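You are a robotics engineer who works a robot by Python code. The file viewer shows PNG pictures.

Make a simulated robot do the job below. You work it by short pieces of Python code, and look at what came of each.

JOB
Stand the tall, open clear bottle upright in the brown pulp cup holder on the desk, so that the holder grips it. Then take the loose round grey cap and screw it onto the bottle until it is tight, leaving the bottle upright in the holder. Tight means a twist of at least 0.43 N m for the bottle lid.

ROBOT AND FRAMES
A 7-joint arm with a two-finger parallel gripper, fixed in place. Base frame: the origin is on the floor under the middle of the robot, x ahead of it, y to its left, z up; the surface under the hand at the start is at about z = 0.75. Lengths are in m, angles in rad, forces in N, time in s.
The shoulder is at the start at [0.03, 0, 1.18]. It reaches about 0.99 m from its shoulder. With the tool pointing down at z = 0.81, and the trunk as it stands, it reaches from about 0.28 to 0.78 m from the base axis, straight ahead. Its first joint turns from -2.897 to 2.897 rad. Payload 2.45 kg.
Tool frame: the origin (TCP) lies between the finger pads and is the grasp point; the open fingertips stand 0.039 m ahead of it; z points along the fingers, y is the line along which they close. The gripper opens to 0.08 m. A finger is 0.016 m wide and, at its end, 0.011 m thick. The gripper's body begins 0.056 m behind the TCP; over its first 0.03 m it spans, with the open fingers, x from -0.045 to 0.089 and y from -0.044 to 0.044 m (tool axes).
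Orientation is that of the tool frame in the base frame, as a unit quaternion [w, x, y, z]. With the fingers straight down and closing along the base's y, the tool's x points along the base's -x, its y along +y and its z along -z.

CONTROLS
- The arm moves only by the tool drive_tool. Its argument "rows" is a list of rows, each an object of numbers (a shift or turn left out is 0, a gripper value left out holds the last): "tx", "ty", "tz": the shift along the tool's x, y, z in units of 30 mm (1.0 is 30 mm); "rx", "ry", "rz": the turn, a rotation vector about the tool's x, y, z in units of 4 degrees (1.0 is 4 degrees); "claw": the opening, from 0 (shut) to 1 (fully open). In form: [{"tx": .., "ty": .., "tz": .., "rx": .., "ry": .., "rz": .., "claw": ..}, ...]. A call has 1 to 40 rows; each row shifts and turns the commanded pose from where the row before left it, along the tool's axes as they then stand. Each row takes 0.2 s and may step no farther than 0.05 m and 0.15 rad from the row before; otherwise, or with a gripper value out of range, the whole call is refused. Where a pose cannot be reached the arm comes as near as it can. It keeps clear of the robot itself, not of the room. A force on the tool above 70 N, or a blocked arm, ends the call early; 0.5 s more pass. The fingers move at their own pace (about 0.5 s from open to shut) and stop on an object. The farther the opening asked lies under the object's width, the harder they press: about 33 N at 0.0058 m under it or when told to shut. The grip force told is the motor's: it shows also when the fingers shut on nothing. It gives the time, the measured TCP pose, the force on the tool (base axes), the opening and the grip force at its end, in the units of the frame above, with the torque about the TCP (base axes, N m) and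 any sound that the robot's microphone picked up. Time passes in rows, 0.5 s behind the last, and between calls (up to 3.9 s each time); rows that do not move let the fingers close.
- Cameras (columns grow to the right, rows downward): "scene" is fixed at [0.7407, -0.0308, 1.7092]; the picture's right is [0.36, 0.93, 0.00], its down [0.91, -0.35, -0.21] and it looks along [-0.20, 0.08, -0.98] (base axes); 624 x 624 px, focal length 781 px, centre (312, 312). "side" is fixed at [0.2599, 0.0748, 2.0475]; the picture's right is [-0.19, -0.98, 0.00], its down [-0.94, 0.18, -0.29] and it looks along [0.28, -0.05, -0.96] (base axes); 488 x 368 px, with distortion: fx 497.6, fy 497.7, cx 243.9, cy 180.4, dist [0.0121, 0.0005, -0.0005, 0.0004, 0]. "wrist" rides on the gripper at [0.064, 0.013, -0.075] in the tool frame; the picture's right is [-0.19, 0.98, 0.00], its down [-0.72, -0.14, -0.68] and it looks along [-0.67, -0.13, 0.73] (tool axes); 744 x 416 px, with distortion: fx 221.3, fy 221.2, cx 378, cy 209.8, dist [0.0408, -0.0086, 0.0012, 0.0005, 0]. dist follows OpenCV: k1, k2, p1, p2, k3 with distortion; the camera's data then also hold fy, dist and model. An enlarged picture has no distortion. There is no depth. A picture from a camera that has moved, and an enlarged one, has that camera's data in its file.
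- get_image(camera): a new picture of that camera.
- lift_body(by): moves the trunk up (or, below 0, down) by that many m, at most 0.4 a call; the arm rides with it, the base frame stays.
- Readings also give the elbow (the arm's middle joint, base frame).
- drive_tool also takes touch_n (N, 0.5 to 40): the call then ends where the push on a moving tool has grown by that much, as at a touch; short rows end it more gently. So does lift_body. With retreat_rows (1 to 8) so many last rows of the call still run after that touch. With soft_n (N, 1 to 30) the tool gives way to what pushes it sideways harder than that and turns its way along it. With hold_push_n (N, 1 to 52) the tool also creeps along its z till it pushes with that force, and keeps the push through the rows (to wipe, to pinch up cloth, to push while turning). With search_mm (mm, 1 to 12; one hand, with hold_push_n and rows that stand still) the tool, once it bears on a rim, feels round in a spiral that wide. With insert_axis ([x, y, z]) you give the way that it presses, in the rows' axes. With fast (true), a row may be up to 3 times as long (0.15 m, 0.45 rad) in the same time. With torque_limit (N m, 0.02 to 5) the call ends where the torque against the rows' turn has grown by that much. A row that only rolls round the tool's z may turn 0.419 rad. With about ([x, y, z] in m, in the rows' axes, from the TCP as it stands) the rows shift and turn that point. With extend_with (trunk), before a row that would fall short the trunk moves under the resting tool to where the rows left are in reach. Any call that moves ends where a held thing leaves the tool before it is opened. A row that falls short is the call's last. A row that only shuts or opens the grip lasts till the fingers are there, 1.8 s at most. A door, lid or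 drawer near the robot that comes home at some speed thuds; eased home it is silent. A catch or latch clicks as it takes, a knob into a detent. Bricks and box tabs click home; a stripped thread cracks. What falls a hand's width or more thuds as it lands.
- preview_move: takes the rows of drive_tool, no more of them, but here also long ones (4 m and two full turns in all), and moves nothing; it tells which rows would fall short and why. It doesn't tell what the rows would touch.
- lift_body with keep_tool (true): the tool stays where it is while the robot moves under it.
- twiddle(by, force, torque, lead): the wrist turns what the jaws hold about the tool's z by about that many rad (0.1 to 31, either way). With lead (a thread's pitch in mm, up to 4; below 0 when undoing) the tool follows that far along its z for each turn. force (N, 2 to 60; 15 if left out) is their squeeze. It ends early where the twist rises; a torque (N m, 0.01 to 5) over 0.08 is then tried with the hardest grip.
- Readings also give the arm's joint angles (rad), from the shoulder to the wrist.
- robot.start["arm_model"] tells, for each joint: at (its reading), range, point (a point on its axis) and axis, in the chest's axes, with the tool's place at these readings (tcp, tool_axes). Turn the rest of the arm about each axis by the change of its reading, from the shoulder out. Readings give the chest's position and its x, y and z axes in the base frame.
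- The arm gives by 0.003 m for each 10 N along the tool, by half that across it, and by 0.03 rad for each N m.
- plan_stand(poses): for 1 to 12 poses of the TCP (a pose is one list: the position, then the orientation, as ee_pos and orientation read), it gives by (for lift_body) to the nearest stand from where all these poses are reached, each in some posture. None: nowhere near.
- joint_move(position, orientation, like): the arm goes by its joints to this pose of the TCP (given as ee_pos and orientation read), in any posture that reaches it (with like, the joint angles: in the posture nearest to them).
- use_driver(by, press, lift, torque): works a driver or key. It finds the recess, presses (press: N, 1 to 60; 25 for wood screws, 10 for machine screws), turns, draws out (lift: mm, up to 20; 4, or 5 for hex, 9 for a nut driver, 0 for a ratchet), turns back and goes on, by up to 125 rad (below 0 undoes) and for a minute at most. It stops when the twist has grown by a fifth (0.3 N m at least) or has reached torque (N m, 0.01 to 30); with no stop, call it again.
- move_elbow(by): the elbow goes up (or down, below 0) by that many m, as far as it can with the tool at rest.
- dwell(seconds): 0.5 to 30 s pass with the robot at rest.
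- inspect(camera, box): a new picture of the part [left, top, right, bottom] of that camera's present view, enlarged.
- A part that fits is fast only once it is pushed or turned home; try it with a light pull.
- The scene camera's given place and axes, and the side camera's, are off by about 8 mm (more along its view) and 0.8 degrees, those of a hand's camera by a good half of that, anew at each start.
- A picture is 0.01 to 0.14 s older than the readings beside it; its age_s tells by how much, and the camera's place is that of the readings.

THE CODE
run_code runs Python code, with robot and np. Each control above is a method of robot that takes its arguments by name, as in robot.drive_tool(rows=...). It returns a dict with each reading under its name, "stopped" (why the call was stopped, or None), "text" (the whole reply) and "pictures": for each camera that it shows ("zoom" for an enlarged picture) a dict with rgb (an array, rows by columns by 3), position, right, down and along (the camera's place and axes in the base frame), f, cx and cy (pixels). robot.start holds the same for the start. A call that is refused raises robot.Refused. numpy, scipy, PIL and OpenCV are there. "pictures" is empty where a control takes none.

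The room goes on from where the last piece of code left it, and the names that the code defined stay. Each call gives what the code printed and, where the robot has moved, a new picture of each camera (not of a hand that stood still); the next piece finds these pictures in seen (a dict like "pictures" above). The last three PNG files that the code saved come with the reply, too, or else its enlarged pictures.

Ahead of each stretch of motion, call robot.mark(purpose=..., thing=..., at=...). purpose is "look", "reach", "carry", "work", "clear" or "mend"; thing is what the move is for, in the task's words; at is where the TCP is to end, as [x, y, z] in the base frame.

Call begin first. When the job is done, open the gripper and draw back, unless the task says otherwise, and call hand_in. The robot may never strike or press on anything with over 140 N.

Request:
begin()

```text
The code runs in /workdir/runs/start0.
t: 0.0
ee_pos: [0.481, -0.1701, 1.1475]
orientation: [0.0, 0.0, 1.0, 0.0]
ft_force: [-0.7, -0.9, 0.0]
ft_torque: [0.02, 0.02, 0.0]
width: 0.0801
finger_force: 0.0
joint angles: [0.333, 0.318, -0.033, 1.925, 0.014, 0.899, -0.372]
elbow: [0.1889, -0.0537, 1.5502]
trunk travel left (down, up): [-0.208, 0.332]
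chest position: [0.0007, -0.0008, 1.1797]
chest axes: [[1.0, 0.0, -0.0003], [0.0, 1.0, 0.0], [0.0003, 0.0, 1.0]]
at 0 s; pictures: scene, wrist, side
```

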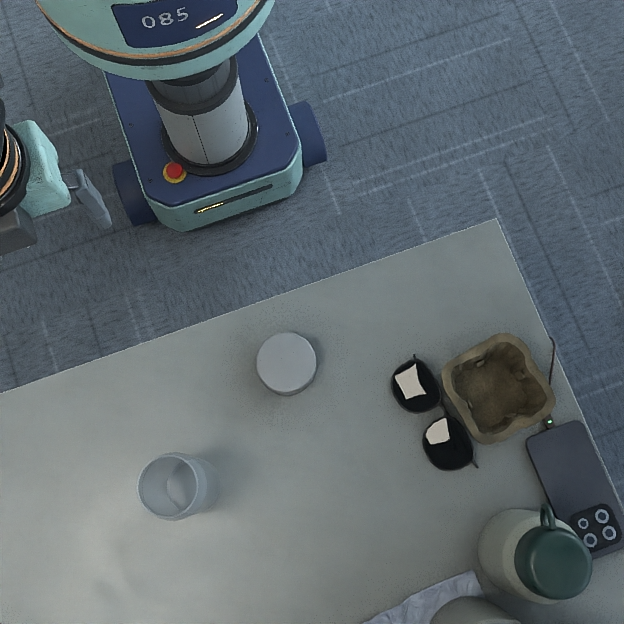

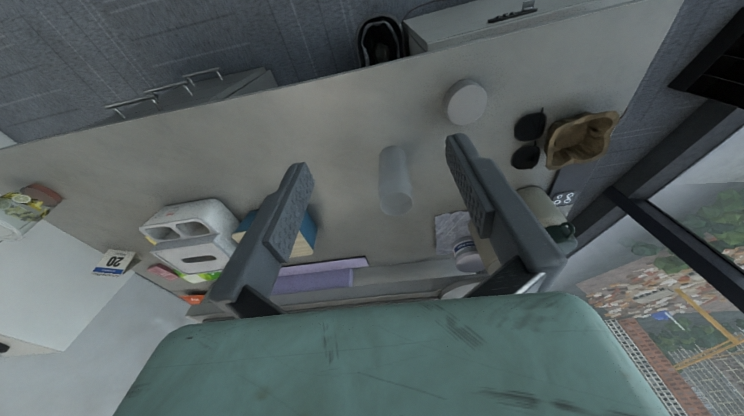

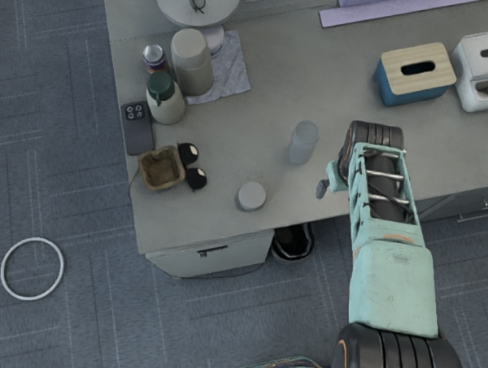

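```python
from PIL import Image
import json
print(robot.start.keys())
for k,v in robot.start['pictures'].items():
    print(k,{a:b for a,b in v.items() if a!='rgb'})
print(robot.start['arm_model'])
Z={}
def zoom(name,cam,box):
    r=robot.inspect(camera=cam,box=box)
    p=r['pictures']['zoom']; Z[name]=p
    print(name,p['rgb'].shape,{a:b for a,b in p.items() if a!='rgb'})
    return p
zoom('sc_b','scene',[120,430,240,550])
zoom('sc_c','scene',[235,310,339,414])
zoom('sc_h','scene',[425,315,575,465])
```

```text
dict_keys(['stopped', 'text', 't', 'ee_pos', 'orientation', 'ft_force', 'ft_torque', 'width', 'finger_force', 'joint angles', 'elbow', 'trunk travel left (down, up)', 'chest position', 'chest axes', 'pictures', 'arm_model'])
scene {'position': array([ 0.7407, -0.0308,  1.7092]), 'right': array([0.361 , 0.9326, 0.    ]), 'down': array([ 0.9111, -0.3527, -0.2132]), 'along': array([-0.1989,  0.077 , -0.977 ]), 'f': 781.3, 'cx': 312.0, 'cy': 312.0, 'age_s': 0.041}
wrist {'position': array([ 0.4179, -0.1566,  1.2207]), 'right': array([ 0.1926,  0.9812, -0.    ]), 'down': array([ 0.7177, -0.1409,  0.682 ]), 'along': array([ 0.6691, -0.1314, -0.7314]), 'f': 221.3, 'cx': 378.0, 'cy': 209.8, 'fy': 221.2, 'dist': array([ 0.0408, -0.0086,  0.0012,  0.0005,  0.    ]), 'model': 'radial', 'age_s': 0.035}
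side {'position': array([0.2599, 0.0748, 2.0475]), 'right': array([-0.1905, -0.9817,  0.    ]), 'down': array([-0.9403,  0.1825, -0.2872]), 'along': array([ 0.282 , -0.0547, -0.9579]), 'f': 497.6, 'cx': 243.9, 'cy': 180.4, 'fy': 497.7, 'dist': array([ 0.0121,  0.0005, -0.0005,  0.0004,  0.    ]), 'model': 'radial', 'age_s': 0.035}
{'at': [0.33301, 0.31817, -0.03281, 1.92423, 0.01309, 0.89937, -0.37245], 'range': [[-2.86234, 2.86234], [-1.46608, 2.05949], [-2.56563, 2.56563], [0.03491, 2.56563], [-2.86234, 2.86234], [-2.00713, 2.00713], [-3.00197, 3.00197]], 'point': [[0.0297, 0.0, -0.1728], [0.0297, 0.0, 0.0003], [0.0656, -0.0124, 0.1159], [0.1845, -0.0549, 0.3732], [0.295, -0.0975, 0.3297], [0.4807, -0.1701, 0.1713], [0.4807, -0.1701, 0.1013]], 'axis': [[0.0003, 0.0, -1.0], [0.3269, 0.9451, 0.0001], [0.2954, -0.1023, 0.9499], [0.3563, 0.9343, -0.0102], [0.7294, -0.2849, -0.6219], [0.3639, 0.9314, 0.0001], [0.0003, 0.0, -1.0]], 'slides': [False, False, False, False, False, False, False], 'tcp': [0.4808, -0.1701, -0.0323], 'tool_axes': [[-1.0, 0.0001, -0.0003], [0.0001, 1.0, 0.0], [0.0003, 0.0, -1.0]]}
sc_b (624, 624, 3) {'position': array([ 0.7407, -0.0308,  1.7092]), 'right': array([0.361 , 0.9326, 0.    ]), 'down': array([ 0.9111, -0.3527, -0.2132]), 'along': array([-0.1989,  0.077 , -0.977 ]), 'f': 4062.9, 'cx': 998.4, 'cy': -613.6, 'age_s': 0.041}
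sc_c (624, 624, 3) {'position': array([ 0.7407, -0.0308,  1.7092]), 'right': array([0.361 , 0.9326, 0.    ]), 'down': array([ 0.9111, -0.3527, -0.2132]), 'along': array([-0.1989,  0.077 , -0.977 ]), 'f': 4688.0, 'cx': 462.0, 'cy': 12.0, 'age_s': 0.041}
sc_h (624, 624, 3) {'position': array([ 0.7407, -0.0308,  1.7092]), 'right': array([0.361 , 0.9326, 0.    ]), 'down': array([ 0.9111, -0.3527, -0.2132]), 'along': array([-0.1989,  0.077 , -0.977 ]), 'f': 3250.3, 'cx': -470.1, 'cy': -12.5, 'age_s': 0.041}
at 0 s; pictures: 002_zoom.png, 003_zoom.png, 004_zoom.png
```

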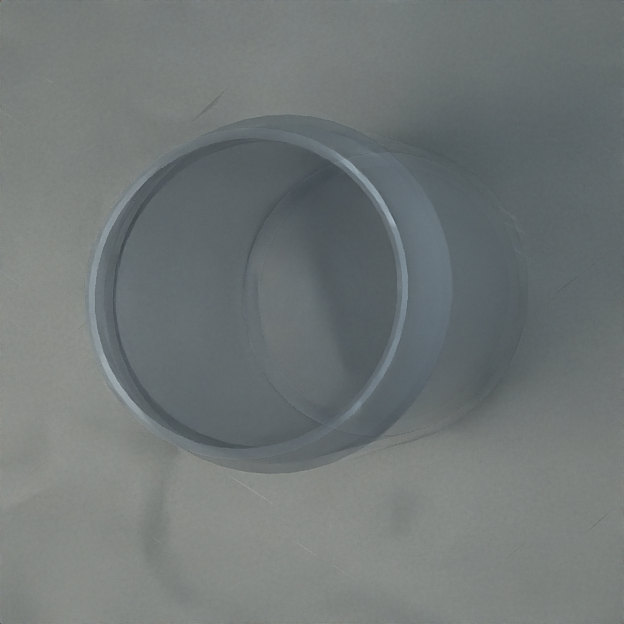

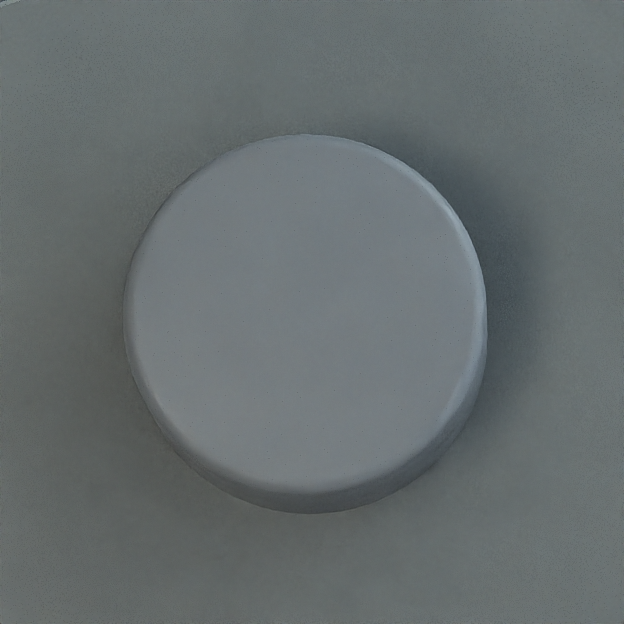

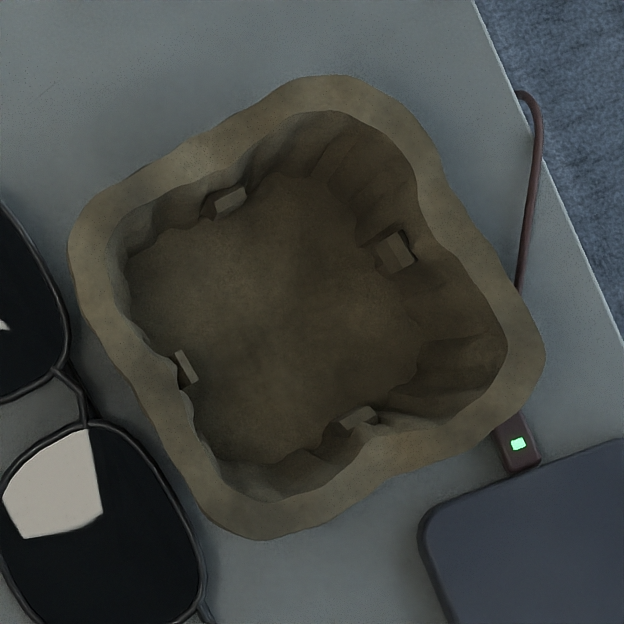

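```python
zoom('si_b','side',[265,112,345,172])
zoom('si_c','side',[212,166,292,226])
zoom('si_h','side',[122,138,202,198])
```

```text
si_b (372, 488, 3) {'position': array([0.2599, 0.0748, 2.0475]), 'right': array([-0.1905, -0.9817,  0.    ]), 'down': array([-0.9403,  0.1825, -0.2872]), 'along': array([ 0.282 , -0.0547, -0.9579]), 'f': 3039.6, 'cx': -129.1, 'cy': 420.5, 'age_s': 0.035}
si_c (372, 488, 3) {'position': array([0.2599, 0.0748, 2.0475]), 'right': array([-0.1905, -0.9817,  0.    ]), 'down': array([-0.9403,  0.1825, -0.2872]), 'along': array([ 0.282 , -0.0547, -0.9579]), 'f': 3036.5, 'cx': 194.6, 'cy': 90.8, 'age_s': 0.035}
si_h (372, 488, 3) {'position': array([0.2599, 0.0748, 2.0475]), 'right': array([-0.1905, -0.9817,  0.    ]), 'down': array([-0.9403,  0.1825, -0.2872]), 'along': array([ 0.282 , -0.0547, -0.9579]), 'f': 3036.5, 'cx': 743.5, 'cy': 261.6, 'age_s': 0.035}
at 0 s; pictures: 005_zoom.png, 006_zoom.png, 007_zoom.png
```

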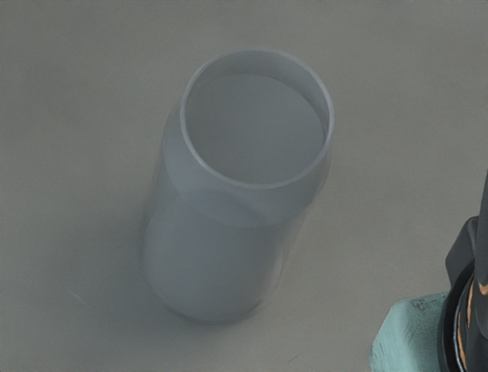

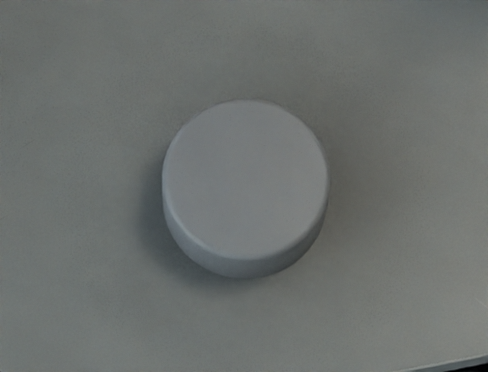

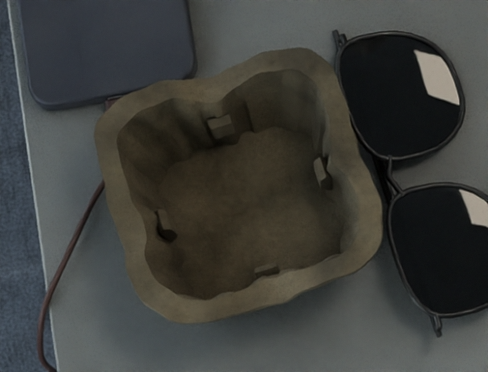

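```python
zoom('w_b','wrist',[324,140,468,220])
zoom('w_c','wrist',[404,68,528,138])
zoom('w_h','wrist',[510,100,646,176])
```

```text
w_b (417, 744, 3) {'position': array([ 0.4179, -0.1566,  1.2207]), 'right': array([ 0.1926,  0.9812, -0.    ]), 'down': array([ 0.7177, -0.1409,  0.682 ]), 'along': array([ 0.6691, -0.1314, -0.7314]), 'f': 1149.0, 'cx': 279.9, 'cy': 362.5, 'age_s': 0.035}
w_c (417, 744, 3) {'position': array([ 0.4179, -0.1566,  1.2207]), 'right': array([ 0.1926,  0.9812, -0.    ]), 'down': array([ 0.7177, -0.1409,  0.682 ]), 'along': array([ 0.6691, -0.1314, -0.7314]), 'f': 1328.9, 'cx': -146.5, 'cy': 840.8, 'age_s': 0.035}
w_h (417, 744, 3) {'position': array([ 0.4179, -0.1566,  1.2207]), 'right': array([ 0.1926,  0.9812, -0.    ]), 'down': array([ 0.7177, -0.1409,  0.682 ]), 'along': array([ 0.6691, -0.1314, -0.7314]), 'f': 1230.2, 'cx': -703.1, 'cy': 599.4, 'age_s': 0.035}
at 0 s; pictures: 008_zoom.png, 009_zoom.png, 010_zoom.png
```

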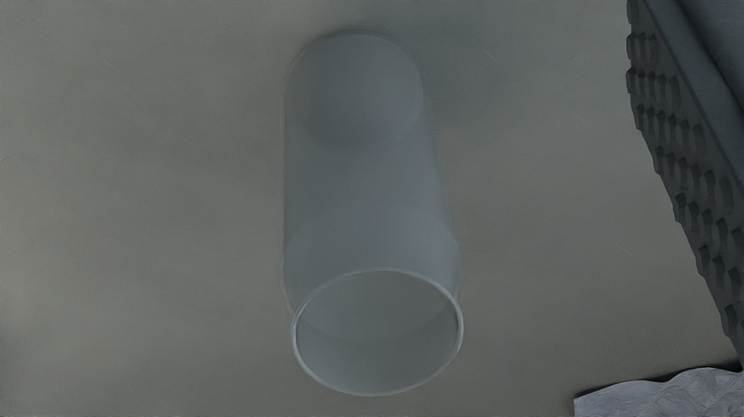

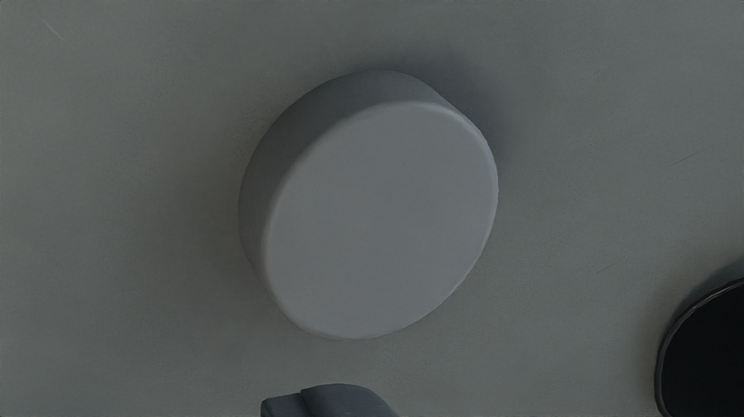

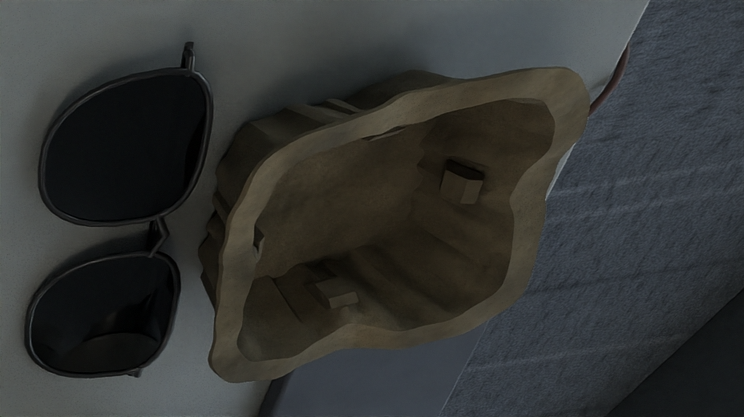

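```python
import cv2
from scipy.spatial.transform import Rotation as Rot
from scipy.optimize import least_squares
np.set_printoptions(precision=4,suppress=True)
def ray(p,u,v):
    if 'dist' in p:
        K=np.array([[p['f'],0,p['cx']],[0,p.get('fy',p['f']),p['cy']],[0,0,1]])
        x,y=cv2.undistortPoints(np.array([[[u,v]]],float),K,np.array(p['dist']))[0,0]
    else: x=(u-p['cx'])/p['f']; y=(v-p['cy'])/p['f']
    d=np.array(p['along'])+x*np.array(p['right'])+y*np.array(p['down'])
    return np.array(p['position']),d/np.linalg.norm(d)
def proj(p,X):
    X=np.atleast_2d(X)-np.array(p['position'])
    c=np.stack([X@p['right'],X@p['down'],X@p['along']],1)
    if 'dist' in p:
        K=np.array([[p['f'],0,p['cx']],[0,p.get('fy',p['f']),p['cy']],[0,0,1]])
        return cv2.projectPoints(c,np.zeros(3),np.zeros(3),K,np.array(p['dist']))[0][:,0]
    return np.stack([p['cx']+p['f']*c[:,0]/c[:,2],p['cy']+p['f']*c[:,1]/c[:,2]],1)
def onz(p,u,v,z):
    o,d=ray(p,u,v); return o+d*(z-o[2])/d[2]
def tri(obs):
    A=np.zeros((3,3));b=np.zeros(3);rs=[]
    for p,u,v in obs:
        o,d=ray(p,u,v);M=np.eye(3)-np.outer(d,d);A+=M;b+=M@o;rs.append((o,M))
    X=np.linalg.solve(A,b)
    return X,[round(float(np.linalg.norm(M@(X-o))),4) for o,M in rs]
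print('rim',tri([(Z['sc_b'],248,293),(Z['si_b'],257.5,118.5),(Z['w_b'],377.5,332.5)]))
print('cap',tri([(Z['sc_c'],305,313),(Z['si_c'],245.5,179.5),(Z['w_c'],380,220)]))
print('rib +y',tri([(Z['sc_h'],400,250),(Z['si_h'],162,220),(Z['w_h'],470,192)]))
print('rib +x',tri([(Z['sc_h'],358,418),(Z['si_h'],219,122),(Z['w_h'],343,299)]))
print('rib -y',tri([(Z['sc_h'],187,367),(Z['si_h'],320,169),(Z['w_h'],257,243)]))
print('rib -x',tri([(Z['sc_h'],230,199),(Z['si_h'],266,269)]))
for z in (0.75,0.775): 
  for n,u,v in [('sc_c',305,313),('si_c',245.5,179.5),('w_c',380,220)]: print(z,n,onz(Z[n],u,v,z))
for n,u,v in [('sc_b',386,295),('si_b',209,262),('w_b',356,90)]: print('base',n,onz(Z[n],u,v,0.75))
for z in (0.88,0.9,0.92): 
  for n,u,v in [('sc_b',248,293),('si_b',257.5,118.5),('w_b',377.5,332.5)]: print(z,n,onz(Z[n],u,v,z))
```

```text
rim (array([ 0.6919, -0.1697,  0.9096]), [0.0031, 0.0029, 0.0057])
cap (array([ 0.5957, -0.0121,  0.7603]), [0.0037, 0.0012, 0.0034])
rib +y (array([0.7116, 0.2527, 0.7594]), [0.0022, 0.0042, 0.0023])
rib +x (array([0.752 , 0.2208, 0.7605]), [0.002, 0.004, 0.0024])
rib -y (array([0.7212, 0.1804, 0.7572]), [0.0022, 0.003, 0.0017])
rib -x (array([0.6799, 0.2129, 0.7512]), [0.0029, 0.0029])
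0.75 sc_c [ 0.5931 -0.0084  0.75  ]
0.75 si_c [ 0.5974 -0.0136  0.75  ]
0.75 w_c [ 0.6018 -0.0117  0.75  ]
0.775 sc_c [ 0.5969 -0.009   0.775 ]
0.775 si_c [ 0.5909 -0.0119  0.775 ]
0.775 w_c [ 0.592  -0.0194  0.775 ]
base sc_b [ 0.6943 -0.1641  0.75  ]
base si_b [ 0.6863 -0.1638  0.75  ]
base w_b [ 0.6875 -0.174   0.75  ]
0.88 sc_b [ 0.6903 -0.1716  0.88  ]
0.88 si_b [ 0.7011 -0.1735  0.88  ]
0.88 w_b [ 0.7211 -0.1768  0.88  ]
0.9 sc_b [ 0.6915 -0.1682  0.9   ]
0.9 si_b [ 0.6935 -0.1693  0.9   ]
0.9 w_b [ 0.7033 -0.1756  0.9   ]
0.92 sc_b [ 0.6927 -0.1648  0.92  ]
0.92 si_b [ 0.686 -0.165  0.92 ]
0.92 w_b [ 0.6855 -0.1744  0.92  ]
at 0 s; pictures: none, as the robot has not moved
```

```python
zoom('w_fl','wrist',[200,150,400,262])
zoom('w_fr','wrist',[380,125,580,237])
zoom('si_o','side',[100,0,280,136])
```

```text
w_fl (417, 744, 3) {'position': array([ 0.4179, -0.1566,  1.2207]), 'right': array([ 0.1926,  0.9812, -0.    ]), 'down': array([ 0.7177, -0.1409,  0.682 ]), 'along': array([ 0.6691, -0.1314, -0.7314]), 'f': 825.7, 'cx': 656.2, 'cy': 222.8, 'age_s': 0.035}
w_fr (417, 744, 3) {'position': array([ 0.4179, -0.1566,  1.2207]), 'right': array([ 0.1926,  0.9812, -0.    ]), 'down': array([ 0.7177, -0.1409,  0.682 ]), 'along': array([ 0.6691, -0.1314, -0.7314]), 'f': 826.3, 'cx': 1.5, 'cy': 315.2, 'age_s': 0.035}
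si_o (372, 488, 3) {'position': array([0.2599, 0.0748, 2.0475]), 'right': array([-0.1905, -0.9817,  0.    ]), 'down': array([-0.9403,  0.1825, -0.2872]), 'along': array([ 0.282 , -0.0547, -0.9579]), 'f': 1350.3, 'cx': 390.1, 'cy': 490.5, 'age_s': 0.035}
at 0 s; pictures: 011_zoom.png, 012_zoom.png, 013_zoom.png
```

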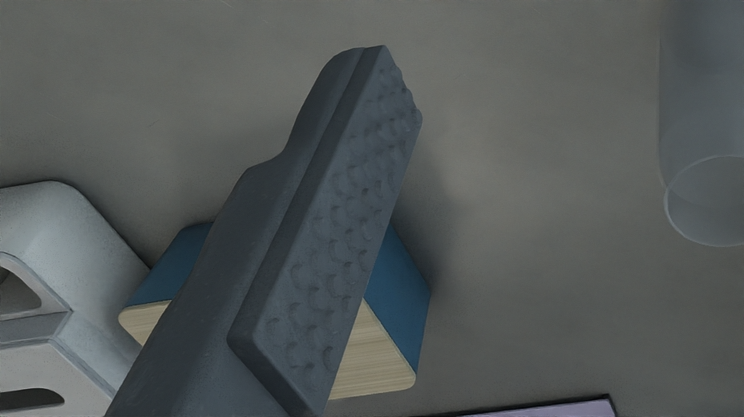

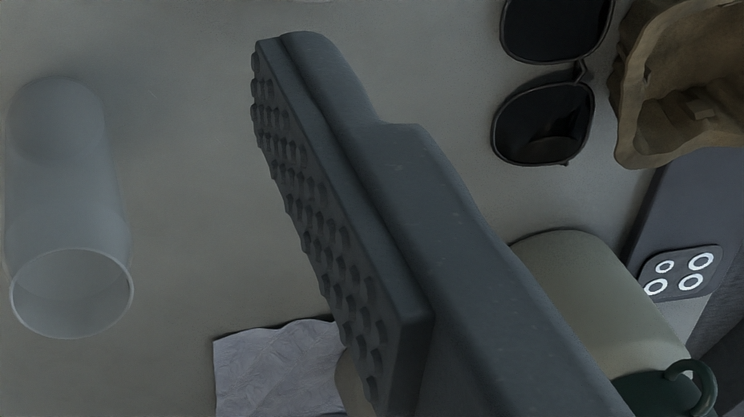

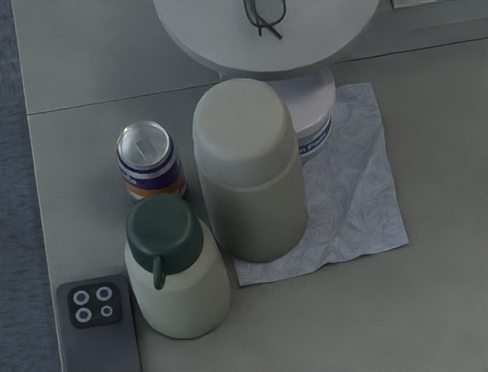

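```python
def Rq(q): return Rot.from_quat([q[1],q[2],q[3],q[0]]).as_matrix()
S0=robot.start
R0=Rq(S0['orientation']);P0=np.array(S0['ee_pos'])
for n,y in (('w_fl',-0.04),('w_fr',0.04)):
    for x in (0.008,-0.008):
        for z in (0.039,0.0,-0.01,-0.02):
            print(n,x,z,proj(Z[n],P0+R0@np.array([x,y,z])))
print('green lid',tri([(Z['si_o'],160,222),(S0['pictures']['scene'],560,568)]))
print('green loop',tri([(Z['si_o'],159,285),(S0['pictures']['scene'],546,506)]))
print('flask base',onz(Z['si_o'],183,293,0.745),'tall base',onz(Z['si_o'],258,218,0.745))
for z in (0.95,1.0,1.05): print(onz(Z['si_o'],239,122,z))
# finger corners backprojected onto y=+-0.04
for n,y,pts in (('w_fl',-0.04,[(385,45),(421,118),(250,335),(322,415)]),('w_fr',0.04,[(257,41),(253,130),(402,322)])):
    for u,v in pts:
        o,d=ray(Z[n],u,v);o=R0.T@(o-P0);d=R0.T@d
        print(n,u,v,o+d*(y-o[1])/d[1])
```

```text
w_fl 0.008 0.039 [[381.654   29.8337]]
w_fl 0.008 0.0 [[301.2799 198.7416]]
w_fl 0.008 -0.01 [[272.4757 259.2743]]
w_fl 0.008 -0.02 [[238.5833 330.5   ]]
w_fl -0.008 0.039 [[421.7785 114.328 ]]
w_fl -0.008 0.0 [[359.9449 288.8019]]
w_fl -0.008 -0.01 [[338.4546 349.4403]]
w_fl -0.008 -0.02 [[313.6026 419.5641]]
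w_fr 0.008 0.039 [[263.5582  23.8332]]
w_fr 0.008 0.0 [[349.5543 181.0606]]
w_fr 0.008 -0.01 [[381.5311 239.5242]]
w_fr 0.008 -0.02 [[419.978 309.817]]
w_fr -0.008 0.039 [[261.5039 123.7731]]
w_fr -0.008 0.0 [[337.4698 292.9594]]
w_fr -0.008 -0.01 [[364.6776 353.5548]]
w_fr -0.008 -0.02 [[396.6804 424.8295]]
green lid (array([0.9108, 0.1737, 0.878 ]), [0.0001, 0.0001])
green loop (array([0.8503, 0.1865, 0.8701]), [0.0017, 0.0017])
flask base [0.8981 0.1732 0.745 ] tall base [0.9697 0.0813 0.745 ]
[0.9586 0.0815 0.95  ]
[0.9268 0.0812 1.    ]
[0.8949 0.0809 1.05  ]
w_fl 385 45 [ 0.0061 -0.04    0.0378]
w_fl 421 118 [-0.0081 -0.04    0.0381]
w_fl 250 335 [ 0.0063 -0.04   -0.0192]
w_fl 322 415 [-0.0092 -0.04   -0.0186]
w_fr 257 41 [0.0037 0.04   0.0428]
w_fr 253 130 [-0.0125  0.04    0.0447]
w_fr 402 322 [ 0.0037  0.04   -0.0171]
at 0 s; pictures: none, as the robot has not moved
```

```python
cur={'p':P0.copy(),'R':R0.copy(),'r':S0}
def Ryaw(a): return Rot.from_euler('z',a).as_matrix()@Rq([0,0,1,0])
def rows_from(poses,p,R,claw=None):
    rows=[]
    for i,(pn,Rn) in enumerate(poses):
        t=R.T@(pn-p)/0.03; w=Rot.from_matrix(R.T@Rn).as_rotvec()/np.radians(4)
        row=dict(tx=float(t[0]),ty=float(t[1]),tz=float(t[2]),rx=float(w[0]),ry=float(w[1]),rz=float(w[2]))
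        if claw is not None: row['claw']=float(claw)
        rows.append(row); p,R=pn,Rn
    return rows
def ease(n):
    t=np.arange(1,n+1)/n
    return 0.35*t+0.65*(0.5-0.5*np.cos(np.pi*t))
def path(p1,R1=None,via=None,step=0.03,rstep=0.12,lin=False):
    p0,Ra=cur['p'],cur['R']; p1=np.array(p1,float)
    R1=Ra if R1 is None else R1
    ctrl=[p0]+[np.array(v,float) for v in (via or [])]+[p1]
    from math import comb
    m=len(ctrl)-1; tt=np.linspace(0,1,400)
    C=sum(comb(m,k)*((1-tt)**(m-k)*tt**k)[:,None]*ctrl[k] for k in range(m+1))
    s=np.r_[0,np.cumsum(np.linalg.norm(np.diff(C,axis=0),axis=1))]+np.linspace(0,1e-9,400)
    w=Rot.from_matrix(Ra.T@R1).as_rotvec()
    k=1.0 if lin else 1.38
    n=max(1,int(np.ceil(k*max(s[-1]/step,np.linalg.norm(w)/rstep))))
    f=np.arange(1,n+1)/n if lin else ease(n)
    return [(np.array([np.interp(a*s[-1],s,C[:,j]) for j in range(3)]),Ra@Rot.from_rotvec(a*w).as_matrix()) for a in f]
def upd(r):
    cur['p']=np.array(r['ee_pos']);cur['R']=Rq(r['orientation']);cur['r']=r
    print(r['text']); return r
def go(p1,R1=None,via=None,step=0.03,claw=None,lin=False,**kw):
    rows=rows_from(path(p1,R1,via,step,lin=lin),cur['p'],cur['R'],claw)
    return upd(robot.drive_tool(rows=rows,**kw))
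V={'0':dict(p=P0,R=R0,pic=S0['pictures']['wrist'])}
def snap(n):
    r=robot.get_image(camera='wrist')
    V[n]=dict(p=cur['p'].copy(),R=cur['R'].copy(),pic=r['pictures']['wrist'])
print(robot.plan_stand(poses=[[0.692,-0.17,0.88,0,0,1,0],[0.716,0.217,0.97,0,0,1,0],[0.716,0.217,0.87,0,0,1,0],[0.596,-0.012,0.78,0,0,1,0]])['text'])
robot.mark(purpose='reach',thing='clear bottle',at=[0.69,-0.17,0.99])
r=go([0.69,-0.17,0.99],Ryaw(0),via=[[0.66,-0.17,1.10]],step=0.035)
snap('1')
```

```text
by: 0.0
t: 2.8
ee_pos: [0.6908, -0.1687, 0.9893]
orientation: [-0.001, 0.0, 1.0, 0.0]
ft_force: [0.1, 0.3, 1.1]
ft_torque: [0.0, -0.01, -0.01]
width: 0.0801
finger_force: 0.1
joint angles: [0.243, 0.96, -0.016, 1.234, 0.016, 0.949, -0.262]
elbow: [0.3744, -0.0854, 1.3785]
joints allow a turn about the tool's z of: [3.84, -3.142]
trunk travel left (down, up): [-0.208, 0.332]
chest position: [0.0007, -0.0008, 1.1797]
chest axes: [[1.0, 0.0, -0.0003], [0.0, 1.0, 0.0], [0.0003, 0.0, 1.0]]
at 3 s; pictures: scene, wrist, side
```

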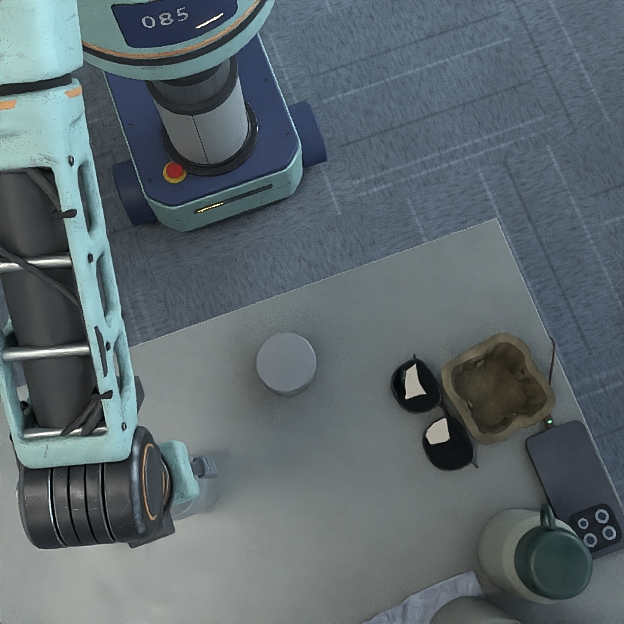

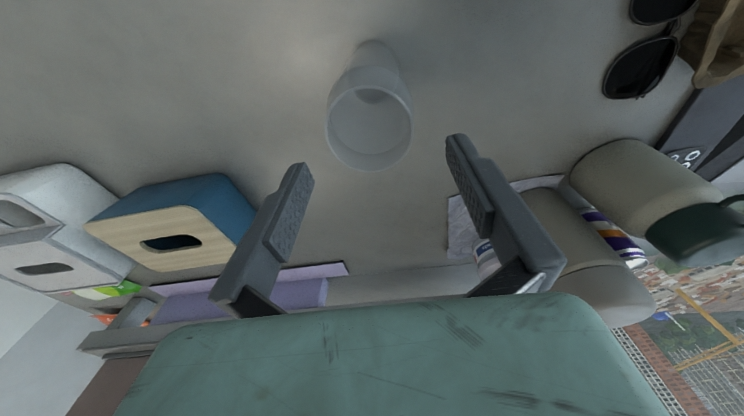

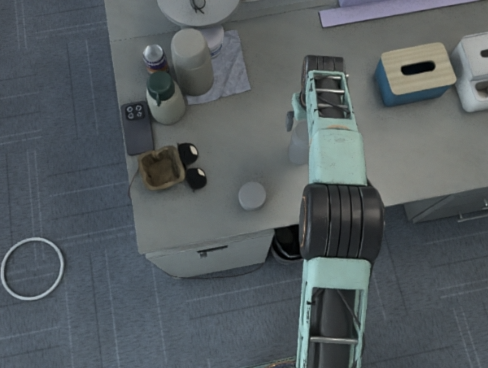

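```python
for n in ('w_b','w_c','w_h','w_fl','w_fr'): Z[n]['P']=P0;Z[n]['R']=R0
def zoom(name,cam,box):
    r=robot.inspect(camera=cam,box=box)
    p=dict(r['pictures']['zoom']); p['P']=cur['p'].copy();p['R']=cur['R'].copy(); Z[name]=p
    return p
p=zoom('w1_b','wrist',[240,32,500,178])
print({a:b for a,b in p.items() if a!='rgb'})
print(p['R'].T@(p['position']-p['P']), R0.T@(Z['w_b']['position']-P0))
zoom('w1_r','wrist',[480,0,744,180]);zoom('w1_l','wrist',[60,150,360,318]);
```

```text
{'position': array([ 0.6277, -0.1577,  1.0639]), 'right': array([ 0.1931,  0.9812, -0.0004]), 'down': array([ 0.719 , -0.1413,  0.6806]), 'along': array([ 0.6676, -0.1318, -0.7327]), 'f': 641.6, 'cx': 394.6, 'cy': 507.1, 'age_s': 0.018, 'P': array([ 0.6908, -0.1687,  0.9893]), 'R': array([[-1.   ,  0.   , -0.002],
       [ 0.   ,  1.   ,  0.   ],
       [ 0.002,  0.   , -1.   ]])}
[ 0.0632  0.011  -0.0745] [ 0.0631  0.0135 -0.0732]
at 3 s; pictures: 018_zoom.png, 019_zoom.png, 020_zoom.png
```

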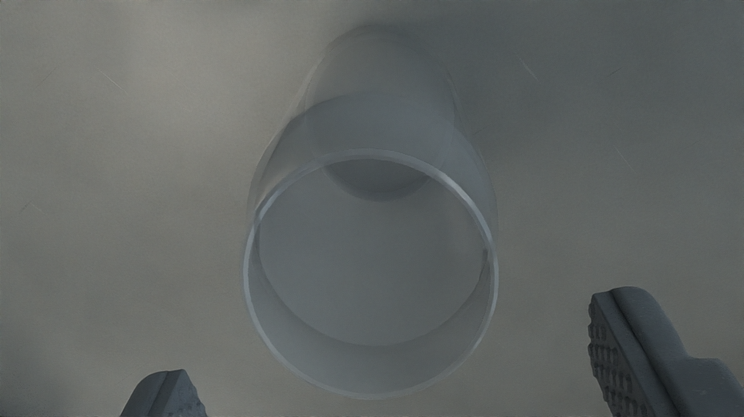

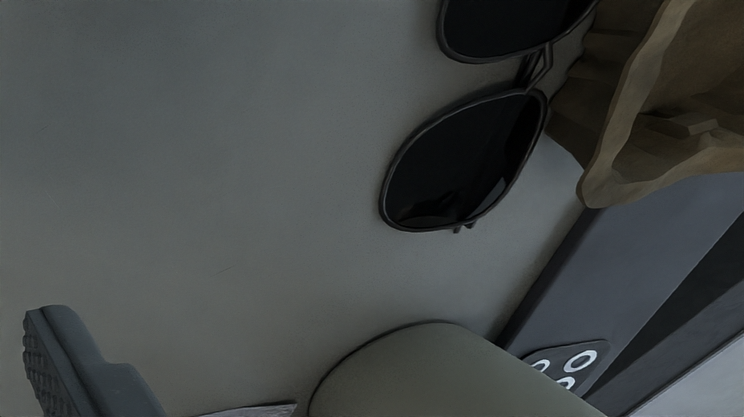

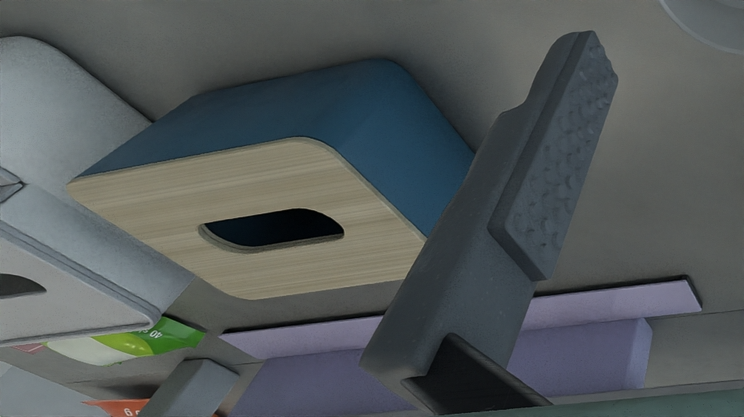

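```python
from scipy.ndimage import map_coordinates, gaussian_filter
def enh(p,s=2):
    im=p['rgb'].astype(float); lo,hi=np.percentile(im,[0.5,99.9]); im=np.clip((im-lo)/(hi-lo)*255,0,255).astype(np.uint8)
    return cv2.resize(im,None,fx=s,fy=s,interpolation=cv2.INTER_CUBIC)
def edge_pts(p,pts,sign=-1,w=4,n=72,sig=0.8):
    g=gaussian_filter(p['rgb'].astype(float).mean(2),sig)
    (cx,cy),(a,b),an=cv2.fitEllipse(np.array(pts,np.float32)); an=np.radians(an)
    M=np.array([[np.cos(an),-np.sin(an)],[np.sin(an),np.cos(an)]]); out=[]
    for t in np.linspace(0,2*np.pi,n,endpoint=False):
        c=np.array([cx,cy])+M@[a/2*np.cos(t),b/2*np.sin(t)]; nn=M@[b*np.cos(t),a*np.sin(t)]; nn/=np.linalg.norm(nn); tg=np.array([-nn[1],nn[0]])
        s=np.arange(-w,w+.01,0.25)
        pr=np.mean([map_coordinates(g,[(c+k*tg)[1]+s*nn[1],(c+k*tg)[0]+s*nn[0]],order=3) for k in (-2,0,2)],0)
        d=np.gradient(pr)*4; d=np.abs(d) if sign==0 else d*sign
        i=np.argmax(d)
        if 0<i<len(s)-1 and d[i]>0.8: out.append(c+s[i]*nn+0.5)
    return np.array(out)
def show(p,ptsl,fn,s=2):
    im=enh(p,s).copy()
    for pts,col in zip(ptsl,[(255,0,0),(0,255,0),(255,255,0),(0,255,255),(255,0,255)]*3):
        for u,v in pts: cv2.circle(im,(int(round(u*s-0.5)),int(round(v*s-0.5))),1,col,-1)
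    Image.fromarray(im).save(fn)
E={}
E['w1_b']=edge_pts(Z['w1_b'],[(243,272),(372,149),(498,272),(372,399),(257,207),(300,166),(450,178),(485,222),(270,348),(320,387),(430,385),(475,345)])
E['w_b']=edge_pts(Z['w_b'],[(291,335),(378,268),(464,328),(375,397),(315,290),(440,287),(440,373),(315,379)],w=3)
E['sc_b']=edge_pts(Z['sc_b'],[(88,293),(408,290),(250,127),(245,459),(362,172),(135,176),(362,410),(135,412)])
E['si_b']=edge_pts(Z['si_b'],[(180,115),(335,120),(257,48),(260,189),(203,67),(312,68),(313,168),(204,168)],w=3)
show(Z['w1_b'],[E['w1_b']],'a.png');show(Z['w_b'],[E['w_b']],'b.png');show(Z['sc_b'],[E['sc_b']],'c.png')
```

```text
at 3 s; pictures: a.png, b.png, c.png
```

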